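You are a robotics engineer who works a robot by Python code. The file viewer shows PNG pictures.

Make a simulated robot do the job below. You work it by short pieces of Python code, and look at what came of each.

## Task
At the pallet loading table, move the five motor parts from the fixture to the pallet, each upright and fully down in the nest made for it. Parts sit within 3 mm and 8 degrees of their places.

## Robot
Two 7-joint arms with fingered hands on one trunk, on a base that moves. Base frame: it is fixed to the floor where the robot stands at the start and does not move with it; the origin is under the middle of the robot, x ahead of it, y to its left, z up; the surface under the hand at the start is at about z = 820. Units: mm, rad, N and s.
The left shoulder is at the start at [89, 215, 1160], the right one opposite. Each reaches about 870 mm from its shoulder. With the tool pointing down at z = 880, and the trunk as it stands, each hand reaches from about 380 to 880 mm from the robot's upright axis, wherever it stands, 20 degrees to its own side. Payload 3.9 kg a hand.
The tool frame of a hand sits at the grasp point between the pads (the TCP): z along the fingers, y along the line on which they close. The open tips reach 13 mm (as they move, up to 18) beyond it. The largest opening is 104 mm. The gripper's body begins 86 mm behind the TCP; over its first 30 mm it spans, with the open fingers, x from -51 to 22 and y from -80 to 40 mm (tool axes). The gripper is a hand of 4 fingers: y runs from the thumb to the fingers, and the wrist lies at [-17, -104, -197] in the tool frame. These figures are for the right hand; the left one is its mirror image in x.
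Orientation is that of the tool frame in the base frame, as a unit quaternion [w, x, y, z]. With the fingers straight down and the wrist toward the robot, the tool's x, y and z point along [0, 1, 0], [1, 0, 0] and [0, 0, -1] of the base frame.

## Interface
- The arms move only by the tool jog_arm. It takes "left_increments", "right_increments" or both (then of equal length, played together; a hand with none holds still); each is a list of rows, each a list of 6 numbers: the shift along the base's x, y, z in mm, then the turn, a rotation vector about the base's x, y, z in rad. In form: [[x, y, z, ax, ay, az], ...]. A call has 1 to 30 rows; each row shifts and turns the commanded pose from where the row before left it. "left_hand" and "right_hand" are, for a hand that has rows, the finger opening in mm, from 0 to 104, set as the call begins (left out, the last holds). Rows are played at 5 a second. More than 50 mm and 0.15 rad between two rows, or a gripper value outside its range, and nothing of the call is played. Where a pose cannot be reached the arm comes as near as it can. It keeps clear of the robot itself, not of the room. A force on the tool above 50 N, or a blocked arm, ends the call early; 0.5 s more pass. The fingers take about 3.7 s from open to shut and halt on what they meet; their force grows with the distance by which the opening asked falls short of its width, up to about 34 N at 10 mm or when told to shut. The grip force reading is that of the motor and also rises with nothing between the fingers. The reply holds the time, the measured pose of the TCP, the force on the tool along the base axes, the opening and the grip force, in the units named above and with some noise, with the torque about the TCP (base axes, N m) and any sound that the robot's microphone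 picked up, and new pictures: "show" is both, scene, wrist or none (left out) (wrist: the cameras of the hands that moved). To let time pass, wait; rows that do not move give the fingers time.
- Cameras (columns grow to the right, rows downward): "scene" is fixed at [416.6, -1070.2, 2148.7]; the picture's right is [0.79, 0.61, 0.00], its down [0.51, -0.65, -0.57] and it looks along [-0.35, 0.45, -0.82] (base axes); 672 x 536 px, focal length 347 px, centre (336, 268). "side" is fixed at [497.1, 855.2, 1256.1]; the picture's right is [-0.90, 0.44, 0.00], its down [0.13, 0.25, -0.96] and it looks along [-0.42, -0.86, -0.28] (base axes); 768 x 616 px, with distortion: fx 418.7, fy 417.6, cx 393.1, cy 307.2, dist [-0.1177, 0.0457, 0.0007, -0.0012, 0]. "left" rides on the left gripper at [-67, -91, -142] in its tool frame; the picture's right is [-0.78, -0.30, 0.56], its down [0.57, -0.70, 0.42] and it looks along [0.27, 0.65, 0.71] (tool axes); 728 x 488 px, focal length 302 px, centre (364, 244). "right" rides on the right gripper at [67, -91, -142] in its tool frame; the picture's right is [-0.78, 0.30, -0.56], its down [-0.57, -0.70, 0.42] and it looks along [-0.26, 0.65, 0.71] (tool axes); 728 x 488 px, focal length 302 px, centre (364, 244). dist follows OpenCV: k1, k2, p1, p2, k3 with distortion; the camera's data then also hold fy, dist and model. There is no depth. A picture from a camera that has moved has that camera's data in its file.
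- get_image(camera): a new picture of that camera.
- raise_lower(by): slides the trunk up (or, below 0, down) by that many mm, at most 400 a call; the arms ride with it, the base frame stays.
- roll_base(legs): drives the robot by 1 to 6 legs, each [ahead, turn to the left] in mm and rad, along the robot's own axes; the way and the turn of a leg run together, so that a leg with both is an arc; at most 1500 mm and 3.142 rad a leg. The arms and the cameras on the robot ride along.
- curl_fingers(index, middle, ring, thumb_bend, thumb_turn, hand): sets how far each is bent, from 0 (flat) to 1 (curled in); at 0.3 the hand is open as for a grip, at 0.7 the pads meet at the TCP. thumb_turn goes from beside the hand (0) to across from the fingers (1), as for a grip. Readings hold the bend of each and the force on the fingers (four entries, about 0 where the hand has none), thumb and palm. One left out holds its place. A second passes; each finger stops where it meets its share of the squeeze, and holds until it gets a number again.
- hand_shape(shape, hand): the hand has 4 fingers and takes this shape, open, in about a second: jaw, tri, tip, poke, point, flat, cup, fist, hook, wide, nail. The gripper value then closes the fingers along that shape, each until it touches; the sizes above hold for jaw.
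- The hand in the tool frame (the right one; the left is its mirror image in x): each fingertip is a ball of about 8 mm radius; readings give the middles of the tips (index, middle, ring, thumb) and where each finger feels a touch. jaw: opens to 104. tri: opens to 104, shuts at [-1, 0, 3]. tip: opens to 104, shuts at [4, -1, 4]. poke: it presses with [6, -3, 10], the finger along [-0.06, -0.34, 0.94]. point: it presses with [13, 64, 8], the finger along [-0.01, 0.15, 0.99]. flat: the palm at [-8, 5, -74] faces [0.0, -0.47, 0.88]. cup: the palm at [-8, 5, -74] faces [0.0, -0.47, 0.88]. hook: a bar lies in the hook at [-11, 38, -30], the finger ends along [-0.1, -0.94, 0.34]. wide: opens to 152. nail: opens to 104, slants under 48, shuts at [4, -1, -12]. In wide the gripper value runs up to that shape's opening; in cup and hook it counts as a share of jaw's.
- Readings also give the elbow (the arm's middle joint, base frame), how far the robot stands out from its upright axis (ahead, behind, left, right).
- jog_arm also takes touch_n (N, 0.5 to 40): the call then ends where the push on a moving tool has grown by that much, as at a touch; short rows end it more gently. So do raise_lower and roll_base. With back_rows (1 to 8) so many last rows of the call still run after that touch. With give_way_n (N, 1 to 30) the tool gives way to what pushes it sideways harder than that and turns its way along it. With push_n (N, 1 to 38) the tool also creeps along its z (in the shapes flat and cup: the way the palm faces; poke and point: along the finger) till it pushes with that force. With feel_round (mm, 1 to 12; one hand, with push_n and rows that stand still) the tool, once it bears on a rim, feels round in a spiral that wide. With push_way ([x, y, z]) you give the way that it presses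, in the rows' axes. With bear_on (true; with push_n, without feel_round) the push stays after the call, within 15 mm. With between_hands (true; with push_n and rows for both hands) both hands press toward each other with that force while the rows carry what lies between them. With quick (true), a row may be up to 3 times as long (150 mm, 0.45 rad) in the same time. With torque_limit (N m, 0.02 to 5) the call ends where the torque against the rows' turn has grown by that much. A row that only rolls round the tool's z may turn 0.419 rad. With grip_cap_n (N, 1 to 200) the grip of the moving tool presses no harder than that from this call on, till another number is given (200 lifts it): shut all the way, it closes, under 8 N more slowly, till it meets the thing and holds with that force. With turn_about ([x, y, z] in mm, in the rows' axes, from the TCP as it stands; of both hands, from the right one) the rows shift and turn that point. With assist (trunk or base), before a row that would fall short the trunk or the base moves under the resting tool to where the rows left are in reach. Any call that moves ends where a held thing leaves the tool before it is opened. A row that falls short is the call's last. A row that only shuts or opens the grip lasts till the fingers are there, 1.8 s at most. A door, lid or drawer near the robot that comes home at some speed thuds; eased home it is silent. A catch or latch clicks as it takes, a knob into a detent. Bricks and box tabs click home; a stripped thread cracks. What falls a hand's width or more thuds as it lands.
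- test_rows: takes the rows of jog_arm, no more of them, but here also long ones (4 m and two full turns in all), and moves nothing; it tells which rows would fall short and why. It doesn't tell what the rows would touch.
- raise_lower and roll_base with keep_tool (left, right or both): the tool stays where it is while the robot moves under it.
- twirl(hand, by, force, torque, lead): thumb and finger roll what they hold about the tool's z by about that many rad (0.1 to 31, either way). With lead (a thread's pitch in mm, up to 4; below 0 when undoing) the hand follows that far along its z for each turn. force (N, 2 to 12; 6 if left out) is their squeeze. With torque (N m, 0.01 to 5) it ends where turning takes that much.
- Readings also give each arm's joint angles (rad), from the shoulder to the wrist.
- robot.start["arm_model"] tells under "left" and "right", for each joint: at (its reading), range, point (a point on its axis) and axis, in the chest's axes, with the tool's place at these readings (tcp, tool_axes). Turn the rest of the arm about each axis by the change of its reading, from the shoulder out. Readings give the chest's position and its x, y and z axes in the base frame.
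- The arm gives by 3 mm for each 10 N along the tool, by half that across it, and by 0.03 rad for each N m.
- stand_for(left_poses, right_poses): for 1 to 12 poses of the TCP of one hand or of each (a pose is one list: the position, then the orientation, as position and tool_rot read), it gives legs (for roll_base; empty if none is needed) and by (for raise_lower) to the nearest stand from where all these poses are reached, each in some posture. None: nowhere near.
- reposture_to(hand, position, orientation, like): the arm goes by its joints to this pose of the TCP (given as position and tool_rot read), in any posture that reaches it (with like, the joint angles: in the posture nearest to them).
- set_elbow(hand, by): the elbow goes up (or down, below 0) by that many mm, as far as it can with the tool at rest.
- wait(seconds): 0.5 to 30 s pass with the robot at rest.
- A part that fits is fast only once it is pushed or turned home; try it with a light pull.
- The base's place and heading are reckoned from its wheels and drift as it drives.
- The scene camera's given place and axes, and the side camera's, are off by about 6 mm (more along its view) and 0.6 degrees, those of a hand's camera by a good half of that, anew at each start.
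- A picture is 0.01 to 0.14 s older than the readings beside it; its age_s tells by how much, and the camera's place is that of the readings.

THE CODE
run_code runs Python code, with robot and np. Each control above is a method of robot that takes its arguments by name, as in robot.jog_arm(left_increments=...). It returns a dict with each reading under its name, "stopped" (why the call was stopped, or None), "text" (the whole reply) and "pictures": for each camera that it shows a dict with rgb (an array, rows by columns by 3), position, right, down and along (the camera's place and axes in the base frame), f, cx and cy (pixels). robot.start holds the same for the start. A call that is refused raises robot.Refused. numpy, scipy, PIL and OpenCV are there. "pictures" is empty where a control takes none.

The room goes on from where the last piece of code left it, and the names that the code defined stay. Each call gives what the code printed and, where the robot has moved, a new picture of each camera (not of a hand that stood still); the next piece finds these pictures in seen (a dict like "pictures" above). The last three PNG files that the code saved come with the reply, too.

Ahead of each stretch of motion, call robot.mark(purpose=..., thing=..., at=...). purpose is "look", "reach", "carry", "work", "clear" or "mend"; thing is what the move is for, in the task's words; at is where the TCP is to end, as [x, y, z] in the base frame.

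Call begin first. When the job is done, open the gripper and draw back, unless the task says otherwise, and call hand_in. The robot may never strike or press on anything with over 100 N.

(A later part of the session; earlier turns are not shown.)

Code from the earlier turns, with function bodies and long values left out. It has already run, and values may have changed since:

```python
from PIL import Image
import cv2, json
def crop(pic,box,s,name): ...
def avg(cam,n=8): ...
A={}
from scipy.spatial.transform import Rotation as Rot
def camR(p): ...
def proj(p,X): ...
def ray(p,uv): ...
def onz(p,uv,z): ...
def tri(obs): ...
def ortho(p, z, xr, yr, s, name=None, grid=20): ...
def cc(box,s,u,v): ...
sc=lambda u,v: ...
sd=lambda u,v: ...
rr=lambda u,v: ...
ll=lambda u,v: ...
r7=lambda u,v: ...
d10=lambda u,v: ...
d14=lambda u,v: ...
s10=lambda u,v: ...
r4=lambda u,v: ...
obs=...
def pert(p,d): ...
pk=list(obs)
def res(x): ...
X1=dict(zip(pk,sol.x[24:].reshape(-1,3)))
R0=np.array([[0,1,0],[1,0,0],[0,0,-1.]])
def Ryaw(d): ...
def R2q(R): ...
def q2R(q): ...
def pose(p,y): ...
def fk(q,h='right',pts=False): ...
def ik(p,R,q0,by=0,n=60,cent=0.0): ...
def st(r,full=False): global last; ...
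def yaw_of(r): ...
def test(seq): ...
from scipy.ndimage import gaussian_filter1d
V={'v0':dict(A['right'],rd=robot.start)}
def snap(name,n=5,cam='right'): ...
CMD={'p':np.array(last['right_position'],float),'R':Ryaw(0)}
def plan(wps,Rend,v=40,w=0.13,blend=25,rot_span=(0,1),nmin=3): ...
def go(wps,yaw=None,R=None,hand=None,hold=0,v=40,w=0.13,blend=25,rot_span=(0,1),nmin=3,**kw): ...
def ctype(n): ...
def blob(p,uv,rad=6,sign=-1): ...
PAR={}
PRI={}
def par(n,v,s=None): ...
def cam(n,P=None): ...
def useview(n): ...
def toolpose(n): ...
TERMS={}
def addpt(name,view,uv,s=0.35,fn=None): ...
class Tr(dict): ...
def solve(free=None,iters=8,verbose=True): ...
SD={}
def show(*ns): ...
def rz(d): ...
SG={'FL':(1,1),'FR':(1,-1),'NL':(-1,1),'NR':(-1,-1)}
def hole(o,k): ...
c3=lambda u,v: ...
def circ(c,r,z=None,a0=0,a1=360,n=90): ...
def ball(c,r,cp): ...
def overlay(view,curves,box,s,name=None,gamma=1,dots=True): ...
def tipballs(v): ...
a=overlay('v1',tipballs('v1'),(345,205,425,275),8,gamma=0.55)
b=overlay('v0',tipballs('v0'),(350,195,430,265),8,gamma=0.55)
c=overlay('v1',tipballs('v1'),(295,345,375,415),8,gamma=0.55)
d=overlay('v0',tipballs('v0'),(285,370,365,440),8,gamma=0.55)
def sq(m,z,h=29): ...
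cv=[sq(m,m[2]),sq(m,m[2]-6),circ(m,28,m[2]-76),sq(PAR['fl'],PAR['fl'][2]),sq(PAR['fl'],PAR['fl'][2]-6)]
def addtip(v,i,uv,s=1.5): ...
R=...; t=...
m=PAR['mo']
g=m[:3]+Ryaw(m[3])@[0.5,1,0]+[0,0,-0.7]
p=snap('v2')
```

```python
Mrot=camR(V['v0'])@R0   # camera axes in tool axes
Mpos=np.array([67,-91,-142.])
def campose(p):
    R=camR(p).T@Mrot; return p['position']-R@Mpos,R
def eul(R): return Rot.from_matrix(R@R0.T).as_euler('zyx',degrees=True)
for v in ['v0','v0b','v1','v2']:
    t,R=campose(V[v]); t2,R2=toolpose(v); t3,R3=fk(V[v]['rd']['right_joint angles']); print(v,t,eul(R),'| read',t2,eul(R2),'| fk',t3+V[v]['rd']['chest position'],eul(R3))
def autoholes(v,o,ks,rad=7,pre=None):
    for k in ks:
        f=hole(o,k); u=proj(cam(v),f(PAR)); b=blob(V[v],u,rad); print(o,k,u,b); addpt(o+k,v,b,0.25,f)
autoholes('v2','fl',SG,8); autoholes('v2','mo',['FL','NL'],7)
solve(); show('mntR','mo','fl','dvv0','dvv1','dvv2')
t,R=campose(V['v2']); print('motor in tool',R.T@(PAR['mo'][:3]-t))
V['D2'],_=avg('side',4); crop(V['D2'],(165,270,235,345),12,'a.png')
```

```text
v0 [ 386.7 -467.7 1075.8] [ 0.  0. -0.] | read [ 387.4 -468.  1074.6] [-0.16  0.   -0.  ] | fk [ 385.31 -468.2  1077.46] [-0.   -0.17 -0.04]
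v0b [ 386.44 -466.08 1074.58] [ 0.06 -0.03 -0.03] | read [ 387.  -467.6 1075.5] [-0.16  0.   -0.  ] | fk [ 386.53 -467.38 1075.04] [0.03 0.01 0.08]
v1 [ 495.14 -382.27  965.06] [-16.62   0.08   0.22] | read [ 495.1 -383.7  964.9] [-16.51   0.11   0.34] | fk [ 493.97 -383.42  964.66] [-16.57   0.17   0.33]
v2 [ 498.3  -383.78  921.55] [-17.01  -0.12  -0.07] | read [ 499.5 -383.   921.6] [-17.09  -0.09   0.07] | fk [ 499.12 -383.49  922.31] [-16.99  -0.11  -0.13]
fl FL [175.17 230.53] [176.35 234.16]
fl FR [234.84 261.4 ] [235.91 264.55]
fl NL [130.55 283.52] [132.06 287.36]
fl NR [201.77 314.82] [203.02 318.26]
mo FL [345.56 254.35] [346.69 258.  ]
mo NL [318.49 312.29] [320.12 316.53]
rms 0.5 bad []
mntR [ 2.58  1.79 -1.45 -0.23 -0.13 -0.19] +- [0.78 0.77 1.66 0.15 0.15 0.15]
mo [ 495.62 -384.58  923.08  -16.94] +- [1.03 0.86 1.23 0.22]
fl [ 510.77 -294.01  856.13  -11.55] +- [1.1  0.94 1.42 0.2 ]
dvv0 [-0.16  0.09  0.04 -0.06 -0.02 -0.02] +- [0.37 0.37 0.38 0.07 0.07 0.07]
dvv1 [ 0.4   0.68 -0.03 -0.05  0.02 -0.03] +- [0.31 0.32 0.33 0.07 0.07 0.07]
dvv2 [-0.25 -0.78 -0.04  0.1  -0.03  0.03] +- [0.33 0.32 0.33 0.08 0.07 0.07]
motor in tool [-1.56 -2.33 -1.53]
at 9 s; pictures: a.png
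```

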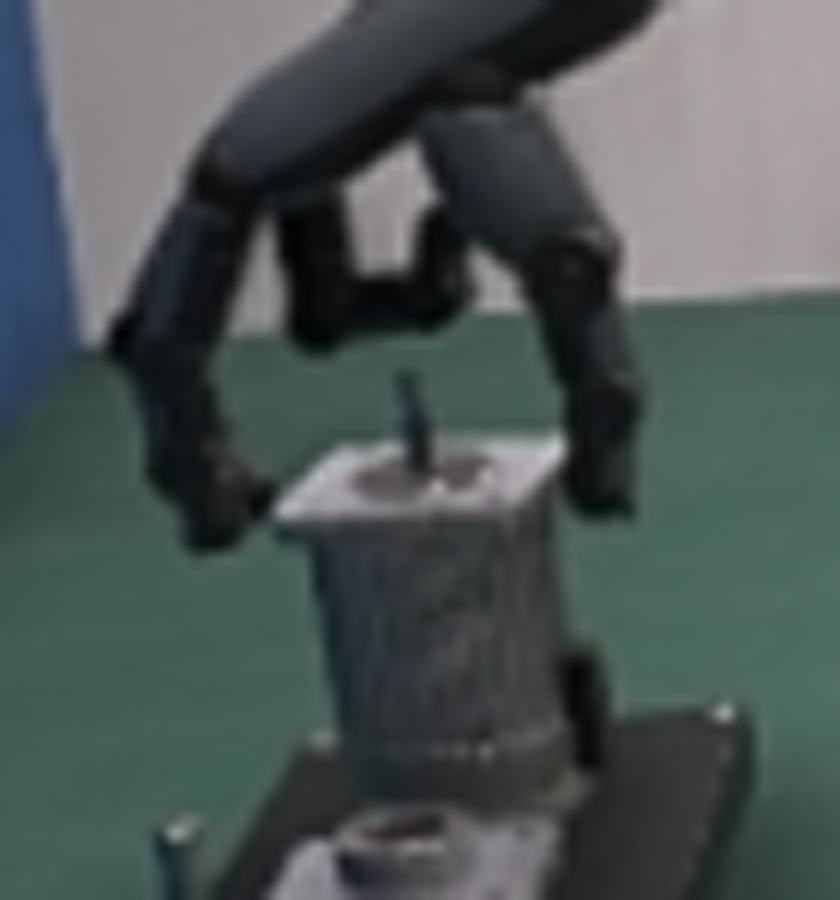

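```python
def fuse(p):
    if 'tool' in p: return
    rd=p['rd']; t1,R1=campose(p); t2,R2=np.array(rd['right_position']),q2R(rd['right_tool_rot']); t3,R3=fk(rd['right_joint angles']); t3=t3+rd['chest position']
    t=(t1+t2)/2; R=Rot.from_matrix([R1,R2]).mean().as_matrix(); p['raw']=(t1,t2,t3)
    p['tool']=(t,R); p['position']=t+R@Mpos; p['_R']=Mrot@R.T; p['right'],p['down'],p['along']=p['_R']
def toolpose(n): return V[n]['tool']
def snap(name,n=5,cam='right'):
    p,_=avg(cam,n); p['rd']={k:v for k,v in last.items() if k!='pictures'}; p['cmd']=CMD['p'].copy(); V[name]=p
    if cam=='right': fuse(p)
    return p
def useview(n):
    if ctype(n) in 'RL': par('dv'+n,np.zeros(6),[0.55]*3+[0.0015]*3)
def truetool(n,P=None):
    P=P or PAR; p=V[n]; d=P.get('dv'+n,np.zeros(6)); Rc=Rot.from_rotvec(d[3:]).as_matrix().T@p['_R']; R=Rc.T@Mrot
    return p['position']+p['_R'].T@d[:3]-R@Mpos,R
for v in ['v0','v0b','v1','v2']: fuse(V[v])
for v in ['v0','v1','v2','L']: useview(v)
addtip('v0',0,(370.4,224.0));addtip('v0',1,(394.1,242.3));addtip('v1',0,(365.3,237));addtip('v1',1,(389.8,254.5))
solve(); show('mntR','mo','fl','dvv1','dvv2')
t,R=truetool('v2'); e=R.T@(PAR['mo'][:3]-t); print('motor in tool',e)
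d=R@(e-[-0.4,-1.0,0.0]); print(d)
r=go([CMD['p']+d],hand=44,nmin=1,hold=6)
p=snap('v3'); crop(p,(240,190,460,420),4,'a.png'); print(r['text'])
```

```text
rms 0.48 bad []
mntR [ 2.24  1.84 -1.62 -0.11 -0.13 -0.16] +- [0.79 0.78 1.69 0.16 0.16 0.15]
mo [ 496.02 -384.08  923.37  -16.95] +- [1.09 0.9  1.32 0.22]
fl [ 511.28 -293.54  856.55  -11.54] +- [1.17 0.97 1.5  0.2 ]
dvv1 [ 0.19  0.51 -0.05 -0.01 -0.01  0.02] +- [0.4  0.41 0.42 0.07 0.07 0.07]
dvv2 [ 0.02 -0.59 -0.04  0.04  0.01  0.  ] +- [0.42 0.41 0.42 0.08 0.08 0.07]
motor in tool [-1.9  -3.06 -1.46]
[-2.41 -0.83  1.46]
rows 7 target [ 495.72 -385.22  923.18]
t 10.6 stop None 
 pos [496.0, -384.7, 923.3] yaw,ry,rx [-17.09  -0.16  -0.02] F [1.4, 1.3, -0.6] T [-0.04, -0.03, 0.01] 
 w 50.4 gf 22.0 ff [9.1, 7.9, 0.0, 0.0, 16.1, 0.1] tips [[9.4, 33.8, 4.3], [-11.9, 33.8, 4.2], [-30.2, -5.1, -63.9], [0.4, -35.5, 2.8]] 
 q [-0.171, 0.428, -0.133, 1.679, 0.079, -0.871, 0.546] elbow [47.6, -340.8, 1167.3] chest [0.5, -0.1, 1432.6]
 extra {'right_mean force': [0.45, 0.95, -0.2], 'right_touch': [[9.7, 29.0, 3.9], [-10.9, 29.9, 4.1], None, [0.1, -29.1, 3.6]], "right joints allow a turn about the tool's z of": [2.967, -3.665]}
clock: 10.6
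left_position: [576.9, -52.8, 1463.2]
left_tool_rot: [-0.001, 0.707, 0.708, 0.001]
left_contact_force: [-0.2, 0.1, -0.5]
left_mean force: [-0.03, -0.15, 0.04]
left_wrist_torque: [-0.02, -0.01, -0.01]
left_grip_width: 103.5
left_grasp_force: 0.2
left_shape: jaw
left_bend: [0.3, 0.3, 0.3, 0.3, 0.98]
left_finger forces: [0.1, 0.0, 0.0, 0.1, 0.0, 0.0]
left_fingertips: [[-11.9, 59.3, 2.7], [10.8, 59.0, 4.0], [35.3, 60.4, -0.2], [0.4, -60.4, 0.7]]
left_joint angles: [1.916, 0.716, -1.206, 1.333, -1.754, 1.538, -2.11]
left_elbow: [346.6, 272.6, 1584.4]
right_position: [496.0, -384.7, 923.3]
right_tool_rot: [0.001, 0.804, 0.594, 0.001]
right_contact_force: [1.4, 1.3, -0.6]
right_mean force: [0.45, 0.95, -0.2]
right_wrist_torque: [-0.04, -0.03, 0.01]
right_grip_width: 50.4
right_grasp_force: 22.0
right_shape: tri
right_bend: [0.5, 0.5, 1.0, 0.51, 1.0]
right_finger forces: [9.1, 7.9, 0.0, 0.0, 16.1, 0.1]
right_fingertips: [[9.4, 33.8, 4.3], [-11.9, 33.8, 4.2], [-30.2, -5.1, -63.9], [0.4, -35.5, 2.8]]
right_touch: [[9.7, 29.0, 3.9], [-10.9, 29.9, 4.1], -, [0.1, -29.1, 3.6]]
right_joint angles: [-0.171, 0.428, -0.133, 1.679, 0.079, -0.871, 0.546]
right_elbow: [47.6, -340.8, 1167.3]
right joints allow a turn about the tool's z of: [2.967, -3.665]
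trunk travel left (down, up): [-887.0, 53.0]
robot x, y, heading: [-1.1, 3.2, -0.002]
stands out: [655.0, 235.0, 340.0, 440.0]
chest position: [0.5, -0.1, 1432.6]
chest axes: [[1.0, 0.0001, -0.0004], [-0.0001, 1.0, -0.0001], [0.0004, 0.0001, 1.0]]
at 11 s; pictures: scene, right, side, a.png
```

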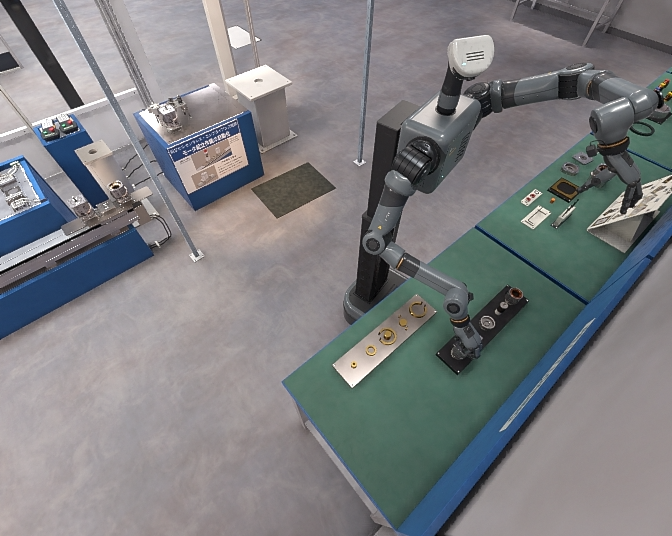

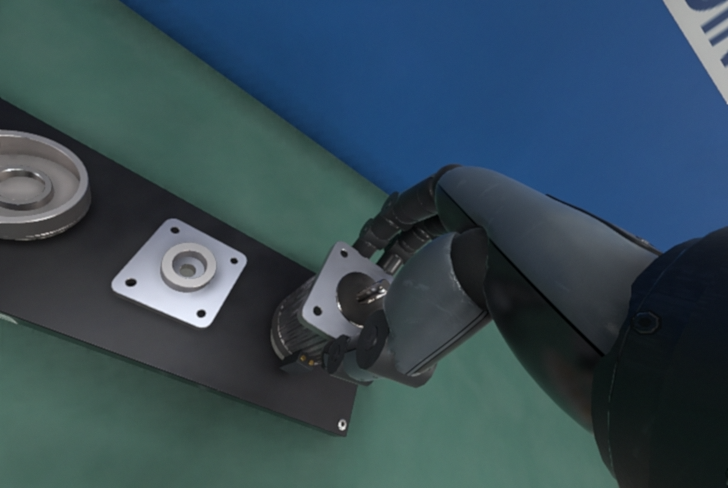

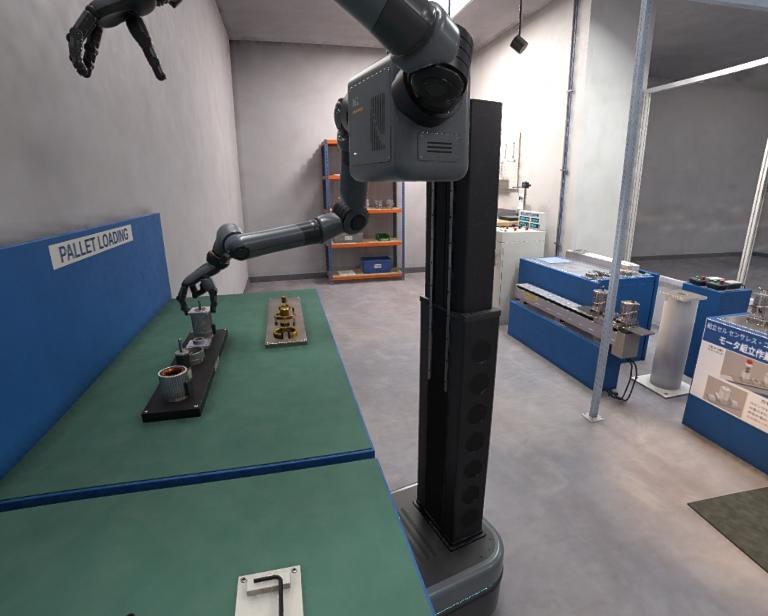

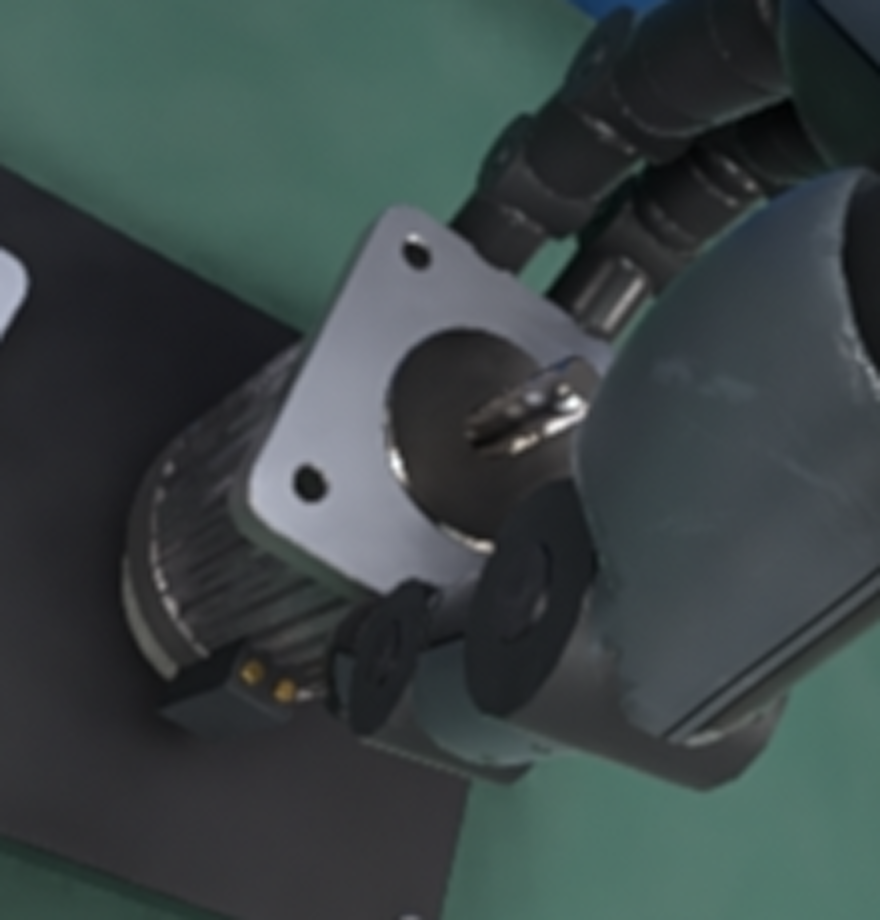

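```python
autoholes('v3','fl',SG,8)
robot.mark(purpose='carry',thing='motor',at=[276,-311,912])
r=go([CMD['p']+[0,0,35]],hand=36,v=12,hold=2)
p=snap('v4'); crop(p,(240,190,460,420),4,'a.png')
V['D4'],_=avg('side',4); crop(V['D4'],(165,260,235,345),12,'b.png')
```

```text
fl FL [176.03 229.17] [174.94 230.37]
fl FR [234.86 259.73] [234.1  260.98]
fl NL [132.24 281.06] [130.91 282.59]
fl NR [202.28 312.1 ] [201.31 313.66]
rows 6 target [ 495.72 -385.22  958.18]
t 12.5 stop None 
 pos [495.5, -385.2, 956.1] yaw,ry,rx [-17.15   0.    -0.  ] F [-0.8, 0.6, -6.8] T [0.03, 0.01, 0.0] 
 w 44.6 gf 29.2 ff [15.0, 13.6, 0.0, 0.0, 28.6, 0.0] tips [[9.4, 33.8, 4.3], [-11.9, 33.8, 4.2], [-30.2, -5.1, -63.9], [0.3, -33.7, 2.6]] 
 q [-0.183, 0.454, -0.112, 1.789, 0.112, -0.97, 0.539] elbow [42.0, -347.9, 1167.9] chest [0.6, 0.1, 1433.1]
 extra {'right_mean force': [0.08, -0.16, -6.66], 'right_touch': [[9.8, 28.7, 3.3], [-10.6, 28.5, 3.5], None, [-0.2, -28.5, 2.1]], "right joints allow a turn about the tool's z of": [2.967, -3.665]}
at 13 s; pictures: scene, right, side, a.png, b.png
```

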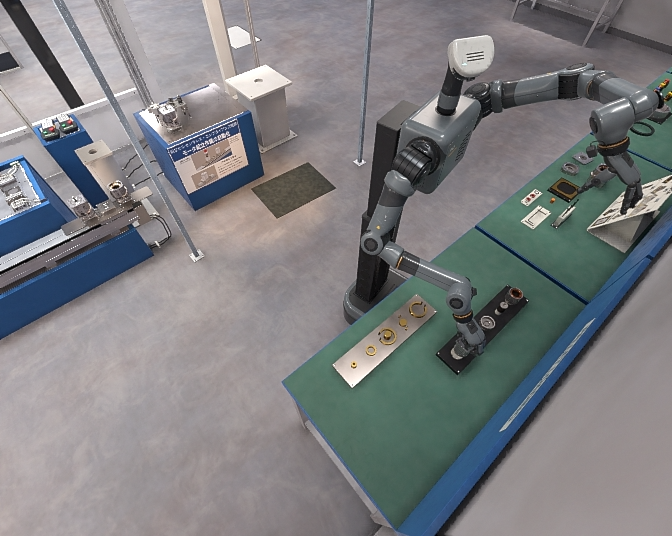

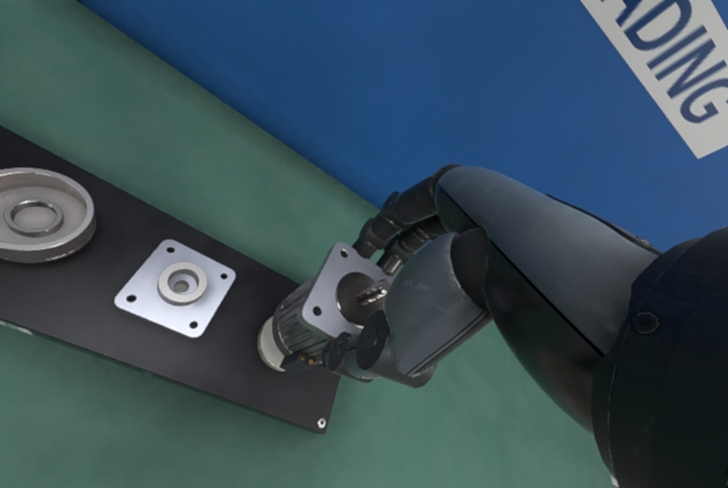

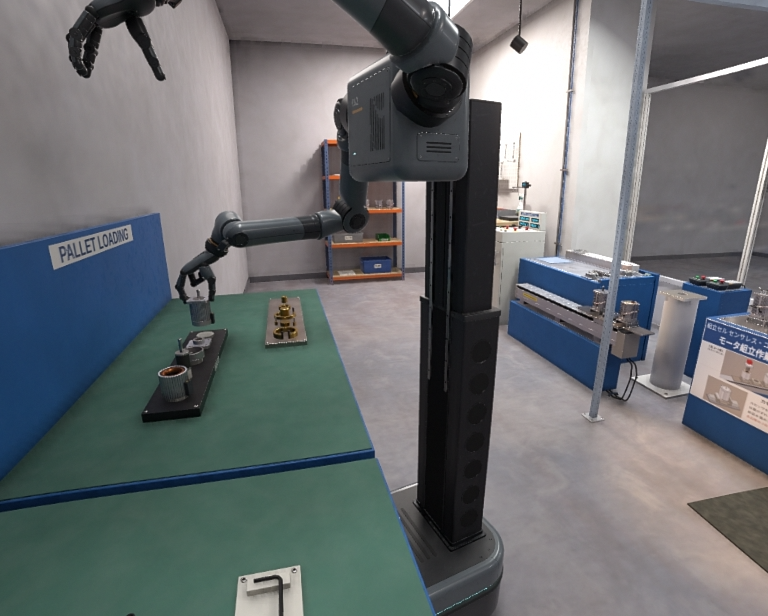

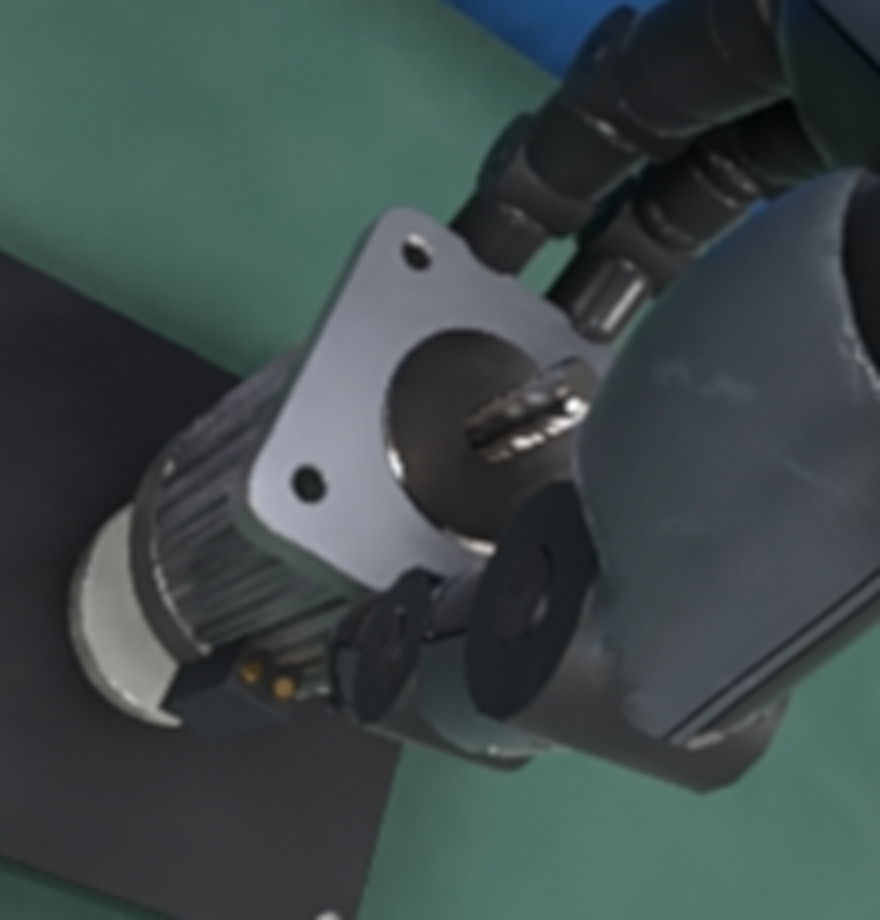

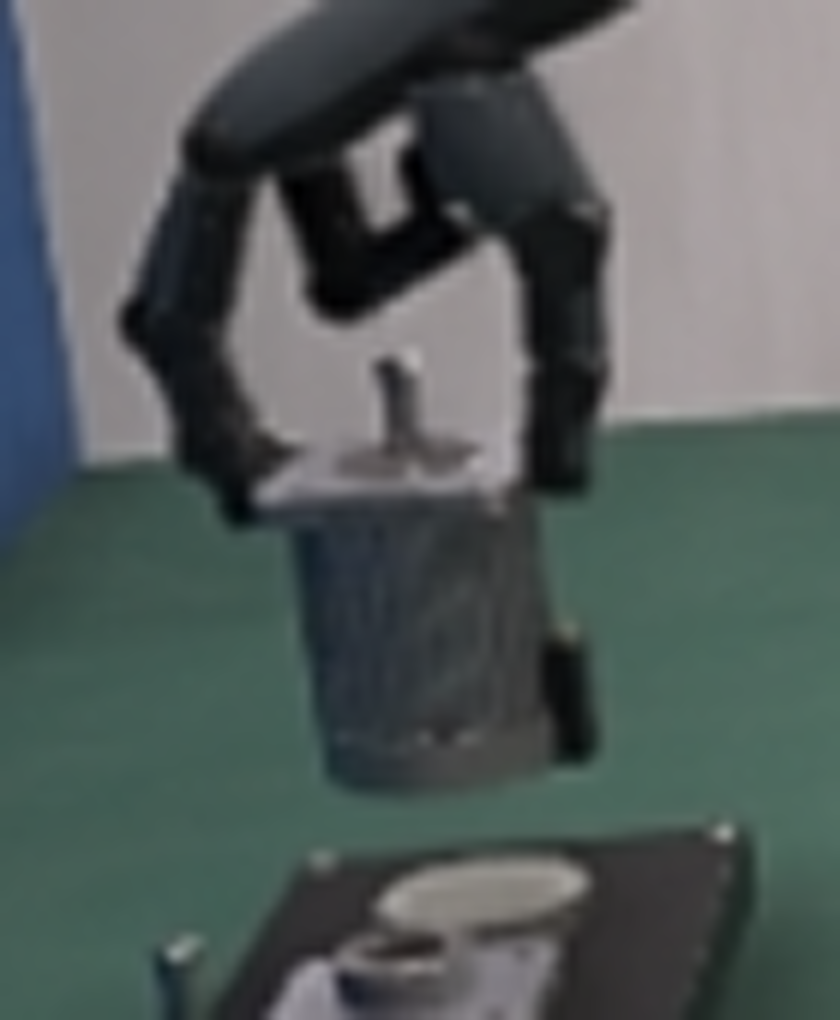

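```python
autoholes('v4','fl',SG,8)
test([((276,-311,955),-99),((276,-311,905),-99)])
r=go([np.array([276,-311,955.])],yaw=-99,v=30,w=0.11,hold=2)
p=snap('v5'); crop(p,(220,220,440,450),5,'a.png')
V['D5'],_=avg('side',4); crop(V['D5'],(255,270,325,355),12,'b.png')
```

```text
fl FL [170.37 248.95] [170.65 250.  ]
fl FR [223.82 275.3 ] [224.03 276.33]
fl NL [131.13 297.47] [131.44 298.55]
fl NR [193.56 323.9 ] [193.74 324.95]
every row is in reach
rows 18 target [ 276. -311.  955.]
t 14.9 stop stopped in row 10 (right hand): the held thing left the tool; the commanded pose is now the measured one 
 pos [358.9, -338.6, 955.1] yaw,ry,rx [-67.63  -0.16  -0.2 ] F [-0.3, 0.4, -0.8] T [0.01, -0.01, -0.02] 
 w 34.0 gf 0.0 ff [0.0, 0.1, 0.1, 0.0, 0.0, 0.0] tips [[9.5, 25.7, 3.2], [-10.4, 25.4, 4.3], [-29.8, -6.9, -54.3], [-0.2, -25.4, 2.0]] 
 q [-0.456, 0.232, -0.3, 1.995, -0.546, -1.422, 1.485] elbow [-38.7, -275.9, 1167.1] chest [-1.4, 0.5, 1434.8]
 extra {"right joints allow a turn about the tool's z of": [1.222, -1.92], 'stopped in row 10 (right hand)': 'the held thing left the tool; the commanded pose is now the measured one'}
at 15 s; pictures: scene, right, side, a.png, b.png
```

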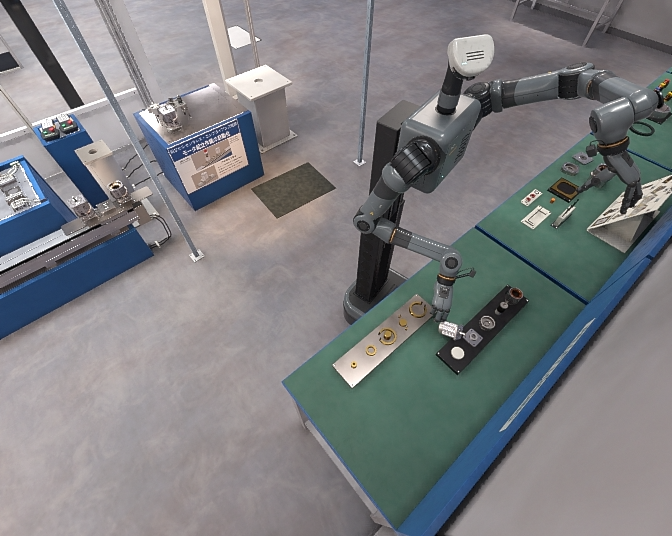

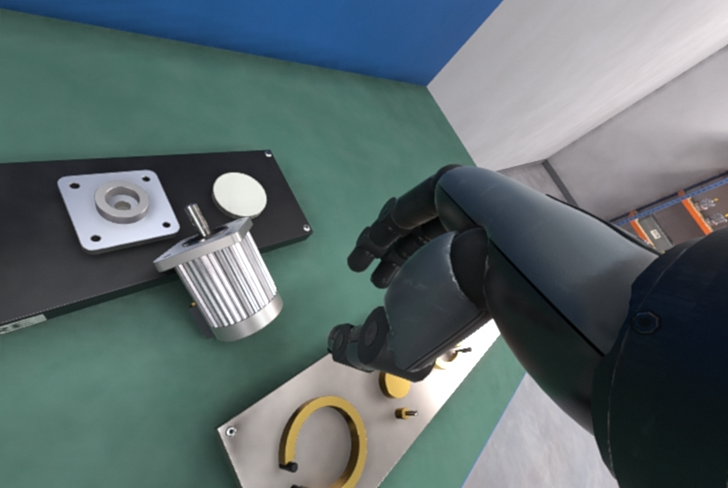

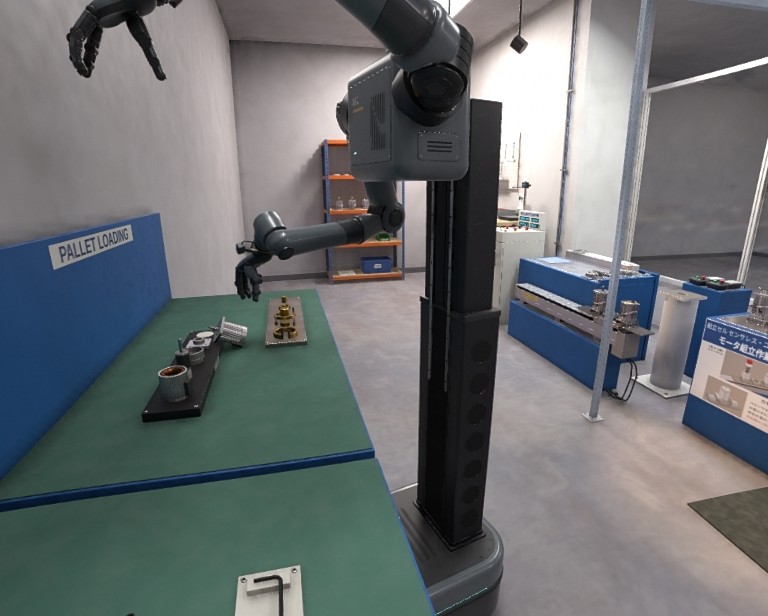

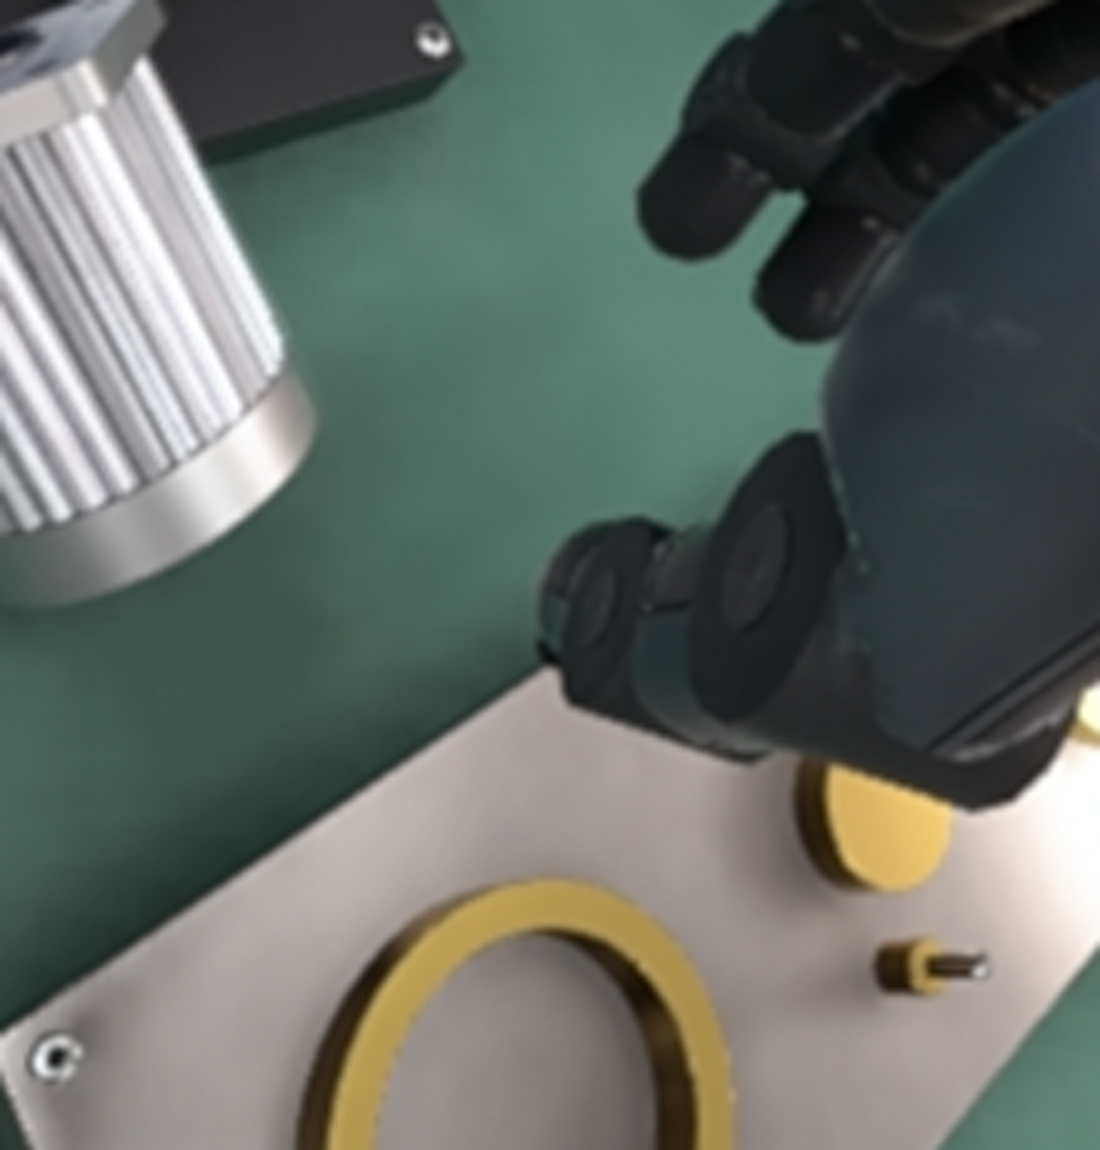

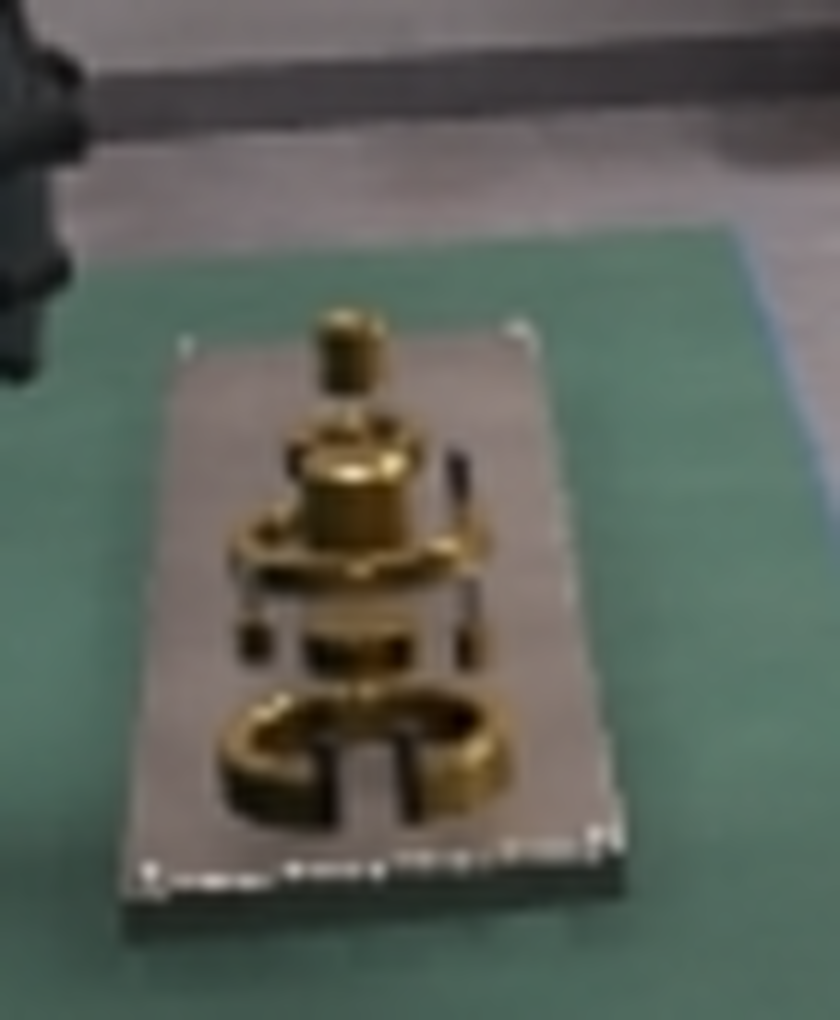

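```python
print([l for l in r['text'].split('\n') if not l.startswith('left')])
V['S5'],_=avg('scene',5); snap('L5',cam='left')
autoholes('v5','fl',SG,7)
crop(V['v5'],(135,185,305,355),6,'a.png')
crop(V['D5'],(195,305,265,360),16,'b.png')
crop(V['S5'],(425,305,490,365),16,'c.png')
```

```text
['clock: 14.9', 'right_position: [358.9, -338.6, 955.1]', 'right_tool_rot: [0.002, 0.981, 0.194, 0.001]', 'right_contact_force: [-0.3, 0.4, -0.8]', 'right_wrist_torque: [0.01, -0.01, -0.02]', 'right_grip_width: 34.0', 'right_grasp_force: 0.0', 'right_shape: tri', 'right_bend: [0.56, 0.56, 0.95, 0.58, 1.0]', 'right_finger forces: [0.0, 0.1, 0.1, 0.0, 0.0, 0.0]', 'right_fingertips: [[9.5, 25.7, 3.2], [-10.4, 25.4, 4.3], [-29.8, -6.9, -54.3], [-0.2, -25.4, 2.0]]', 'right_joint angles: [-0.456, 0.232, -0.3, 1.995, -0.546, -1.422, 1.485]', 'right_elbow: [-38.7, -275.9, 1167.1]', "right joints allow a turn about the tool's z of: [1.222, -1.92]", 'trunk travel left (down, up): [-887.0, 53.0]', 'robot x, y, heading: [-1.1, 3.2, -0.002]', 'stands out: [655.0, 235.0, 340.0, 404.0]', 'chest position: [-1.4, 0.5, 1434.8]', 'chest axes: [[1.0, 0.0, 0.0], [0.0, 1.0, 0.0002], [0.0, -0.0002, 1.0]]', 'stopped in row 10 (right hand): the held thing left the tool; the commanded pose is now the measured one']
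fl FL [ 75.12 184.45] [ 74.89 186.  ]
fl FR [146.45 177.73] [146.23 179.21]
fl NL [ 96.47 236.97] [ 95.81 238.49]
fl NR [166.99 223.54] [166.56 224.95]
at 15 s; pictures: a.png, b.png, c.png
```

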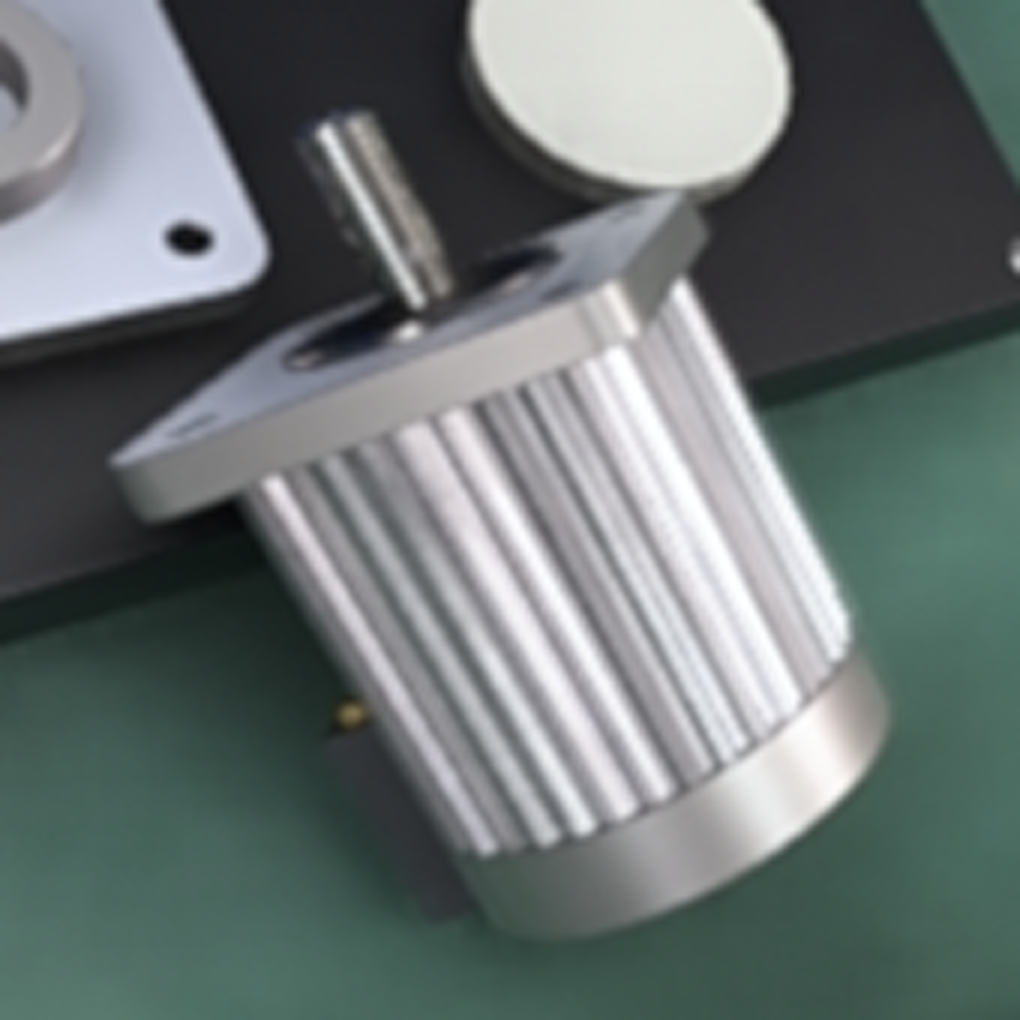

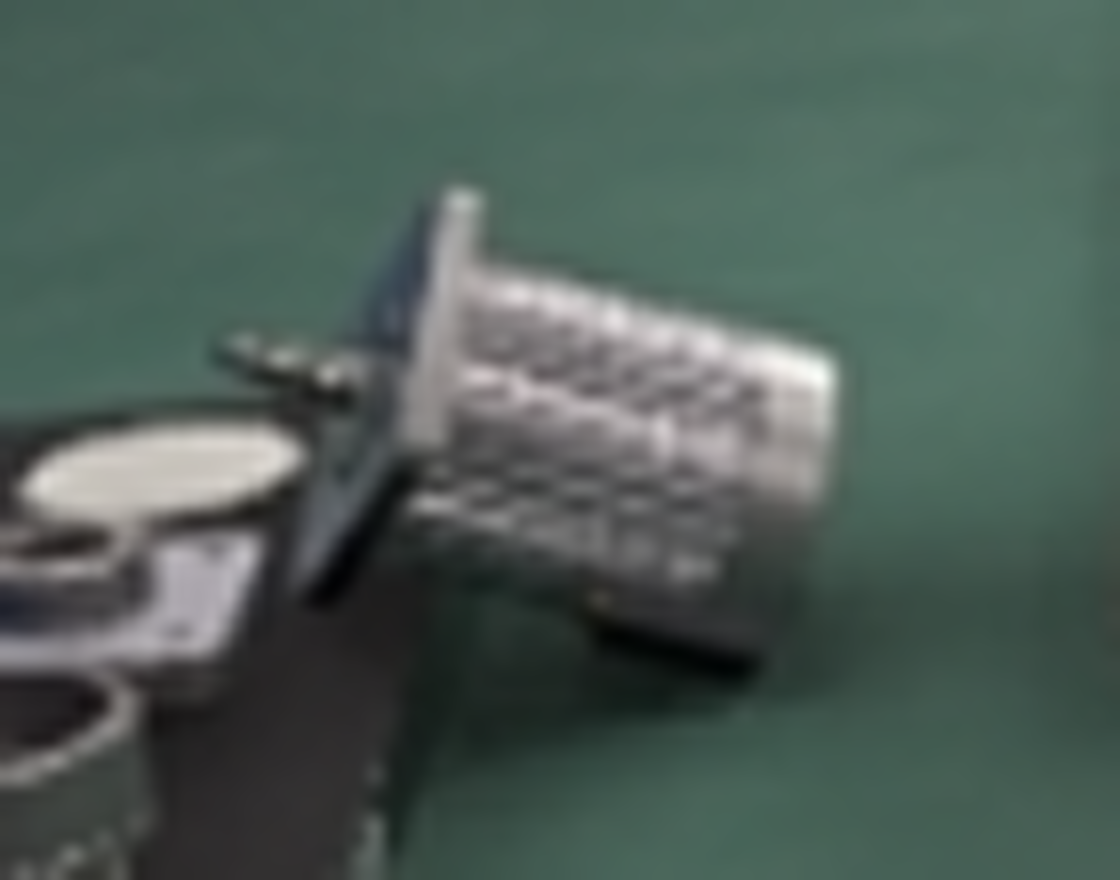

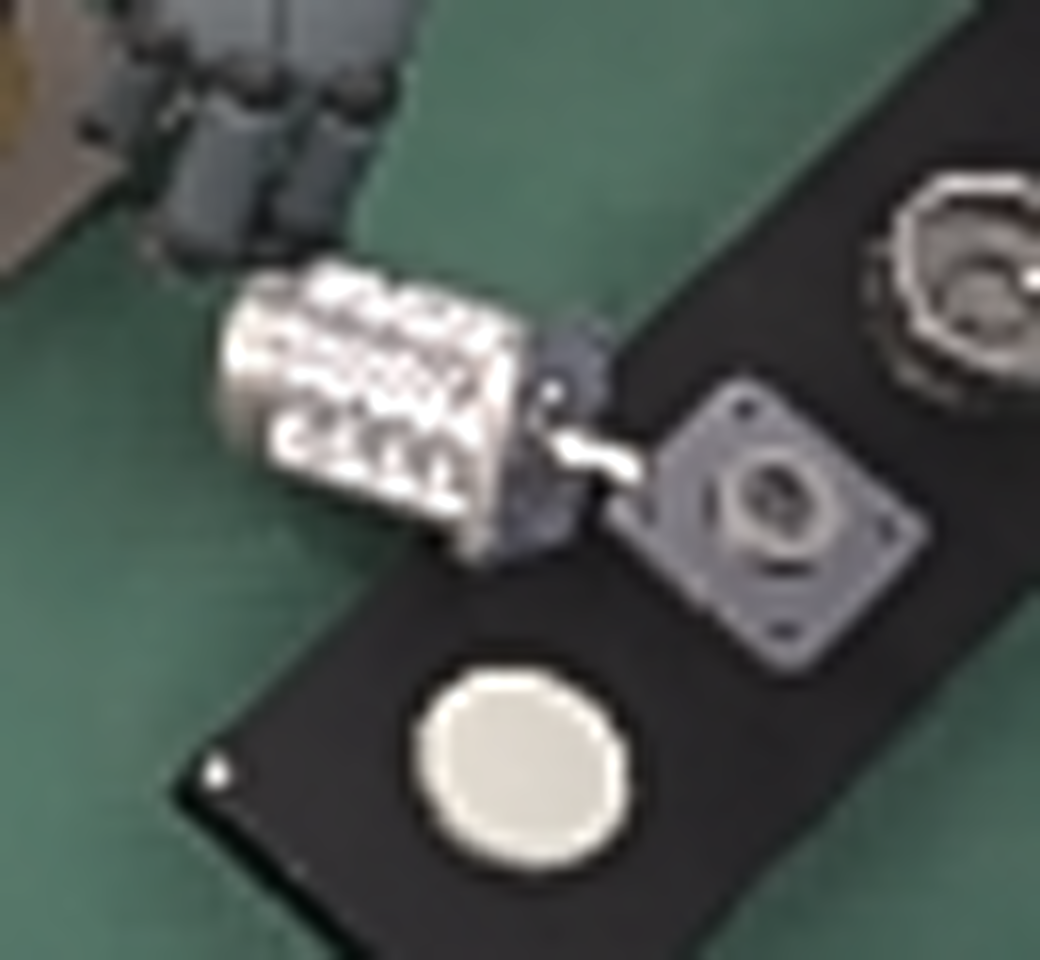

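```python
from scipy.ndimage import map_coordinates
EDG={}
def edges(name,view,fn,rng=3,pol=0,s=0.6,thr=4,chan=None):
    # fn(P)-> N x 3 ordered points; pol: sign of change toward the normal (right of the way in the picture)
    useview(view); c=cam(view); uv=proj(c,fn(PAR)); t=np.gradient(uv,axis=0); t/=np.linalg.norm(t,axis=1)[:,None]; n=np.c_[-t[:,1],t[:,0]]
    ds=np.arange(-rng-1,rng+1.01,0.25); Q=uv[:,None]+ds[None,:,None]*n[:,None]-0.5; im=c['rgb'].astype(float)
    pr=np.stack([map_coordinates(im[...,k],[Q[...,1],Q[...,0]],order=1,mode='nearest') for k in range(3)],-1)
    g=gaussian_filter1d(pr,2,axis=1,order=1)*4
    if chan is not None: g=(g@np.array(chan,float))[...,None]
    sc_=np.sqrt((g**2).mean(-1)) if pol==0 else pol*g.mean(-1)
    j=sc_[:,4:-4].argmax(1)+4; i=np.arange(len(j)); a,b,cc_=sc_[i,j-1],sc_[i,j],sc_[i,j+1]
    d=ds[j]+0.25*0.5*(a-cc_)/(a-2*b+cc_-1e-9); H,W=im.shape[:2]
    ok=(b>thr)&(b>=a)&(b>=cc_)&(uv[:,0]>3)&(uv[:,0]<W-3)&(uv[:,1]>3)&(uv[:,1]<H-3); e=uv+d[:,None]*n
    EDG[(name,view)]=e[ok]
    if ok.sum(): TERMS[(name,view)]=lambda P,C:((proj(C(view),fn(P)[ok])-e[ok])*n[ok]).sum(1)/s
    else: TERMS.pop((name,view),None)
    return d[ok]
for k in ['fsNR','fsFR','psFL']:
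    u=proj(cam('v5'),PAR[k]); print(k,u)
c5=lambda u,v:cc((220,220),5,u,v)
addpt('fsNR','v5',c5(433,40)); addpt('psFL','v5',c5(57,1058)); addpt('fcNR','v5',c5(466,58),0.5); addpt('post2','v5',c5(931,967),0.5)
solve(); show('mntR','fl','dvv5','fcNR','pcFL','post1','post2')
par('nM',[275.5,-311,848]); par('nMr',[29,36])
c6=lambda u,v:cc((135,185),6,u,v); d16=lambda u,v:cc((195,305),16,u,v); s16=lambda u,v:cc((425,305),16,u,v)
def xf(q,X): return np.asarray(X,float)@Rot.from_rotvec(q[3:6]).as_matrix().T+q[:3]
X,_=tri([(cam('v5'),c6(425,295)),(cam('D5'),d16(352,392)),(cam('S5'),s16(548,445))]); X2,_=tri([(cam('v5'),c6(335,122)),(cam('D5'),d16(225,350)),(cam('S5'),s16(640,472))]); print(X,X2)
a=(X2-X)/np.linalg.norm(X2-X); tx=np.array([0,-0.6,0.8]); tx-=a*(a@tx); tx/=np.linalg.norm(tx)
PAR['mf']=np.r_[X,Rot.from_matrix(np.c_[tx,np.cross(a,tx),a]).as_rotvec()]
def rsq(h=29,rc=5,z=0,n=10):
    out=[]
    for k in range(4):
        e=np.c_[np.full(n,h),np.linspace(-h+rc,h-rc,n)]; aa=np.radians([22,45,68]); cn=np.c_[h-rc+rc*np.cos(aa),h-rc+rc*np.sin(aa)]
        out.append(np.c_[np.r_[e,cn],np.full(n+3,z)]@rz(90*k).T)
    return np.vstack(out)
def boxe(x0,x1,y0,y1,z0,z1,n=6):
    o=[]
    for a in (0,1):
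        for b in (0,1):
            o+=[np.c_[np.linspace(x0,x1,n),[(y0,y1)[a]]*n,[(z0,z1)[b]]*n],np.c_[[(x0,x1)[a]]*n,np.linspace(y0,y1,n),[(z0,z1)[b]]*n],np.c_[[(x0,x1)[a]]*n,[(y0,y1)[b]]*n,np.linspace(z0,z1,n)]]
    return np.vstack(o)
MOT=[rsq(),rsq(z=-7),circ([0,0,-66],28),circ([0,0,-78],28),circ([0,0,24],4,n=16),boxe(-37,-28,-7,7,-74,-46)]
def mshow(key,views):
    for (v,box,s),f in zip(views,'abc'): overlay(v,[xf(PAR[key],X) for X in MOT],box,s,f+'.png',0.7)
mshow('mf',[('v5',(135,185,305,355),6),('D5',(195,305,265,360),16)])
overlay('v5',[circ(PAR['nM'],29),circ(PAR['nM'],36)],(260,380,430,488),7,'c.png')
```

```text
fsNR [306.75 227.02]
fsFR [268.36 153.62]
psFL [231.21 429.88]
rms 0.46 bad []
mntR [ 2.32  1.6  -1.61 -0.12 -0.19 -0.07] +- [0.7  0.68 1.06 0.14 0.13 0.13]
fl [ 511.1  -293.15  856.61  -11.64] +- [0.66 0.62 1.19 0.17]
dvv5 [ 0.15 -0.19  0.1   0.04 -0.    0.01] +- [0.47 0.47 0.41 0.07 0.08 0.07]
fcNR [ 428.1  -430.72  840.34] +- [0.75 0.82 1.3 ]
pcFL [ 341.78 -261.76  833.36] +- [0.75 0.93 1.66]
post1 [ 279.96 -414.99  843.87] +- [0.79 0.94 1.63]
post2 [ 228.97 -384.65  843.88] +- [1.15 1.33 1.62]
[ 459.89 -320.16  878.17] [ 479.82 -319.49  889.07]
at 15 s; pictures: a.png, b.png, c.png
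```

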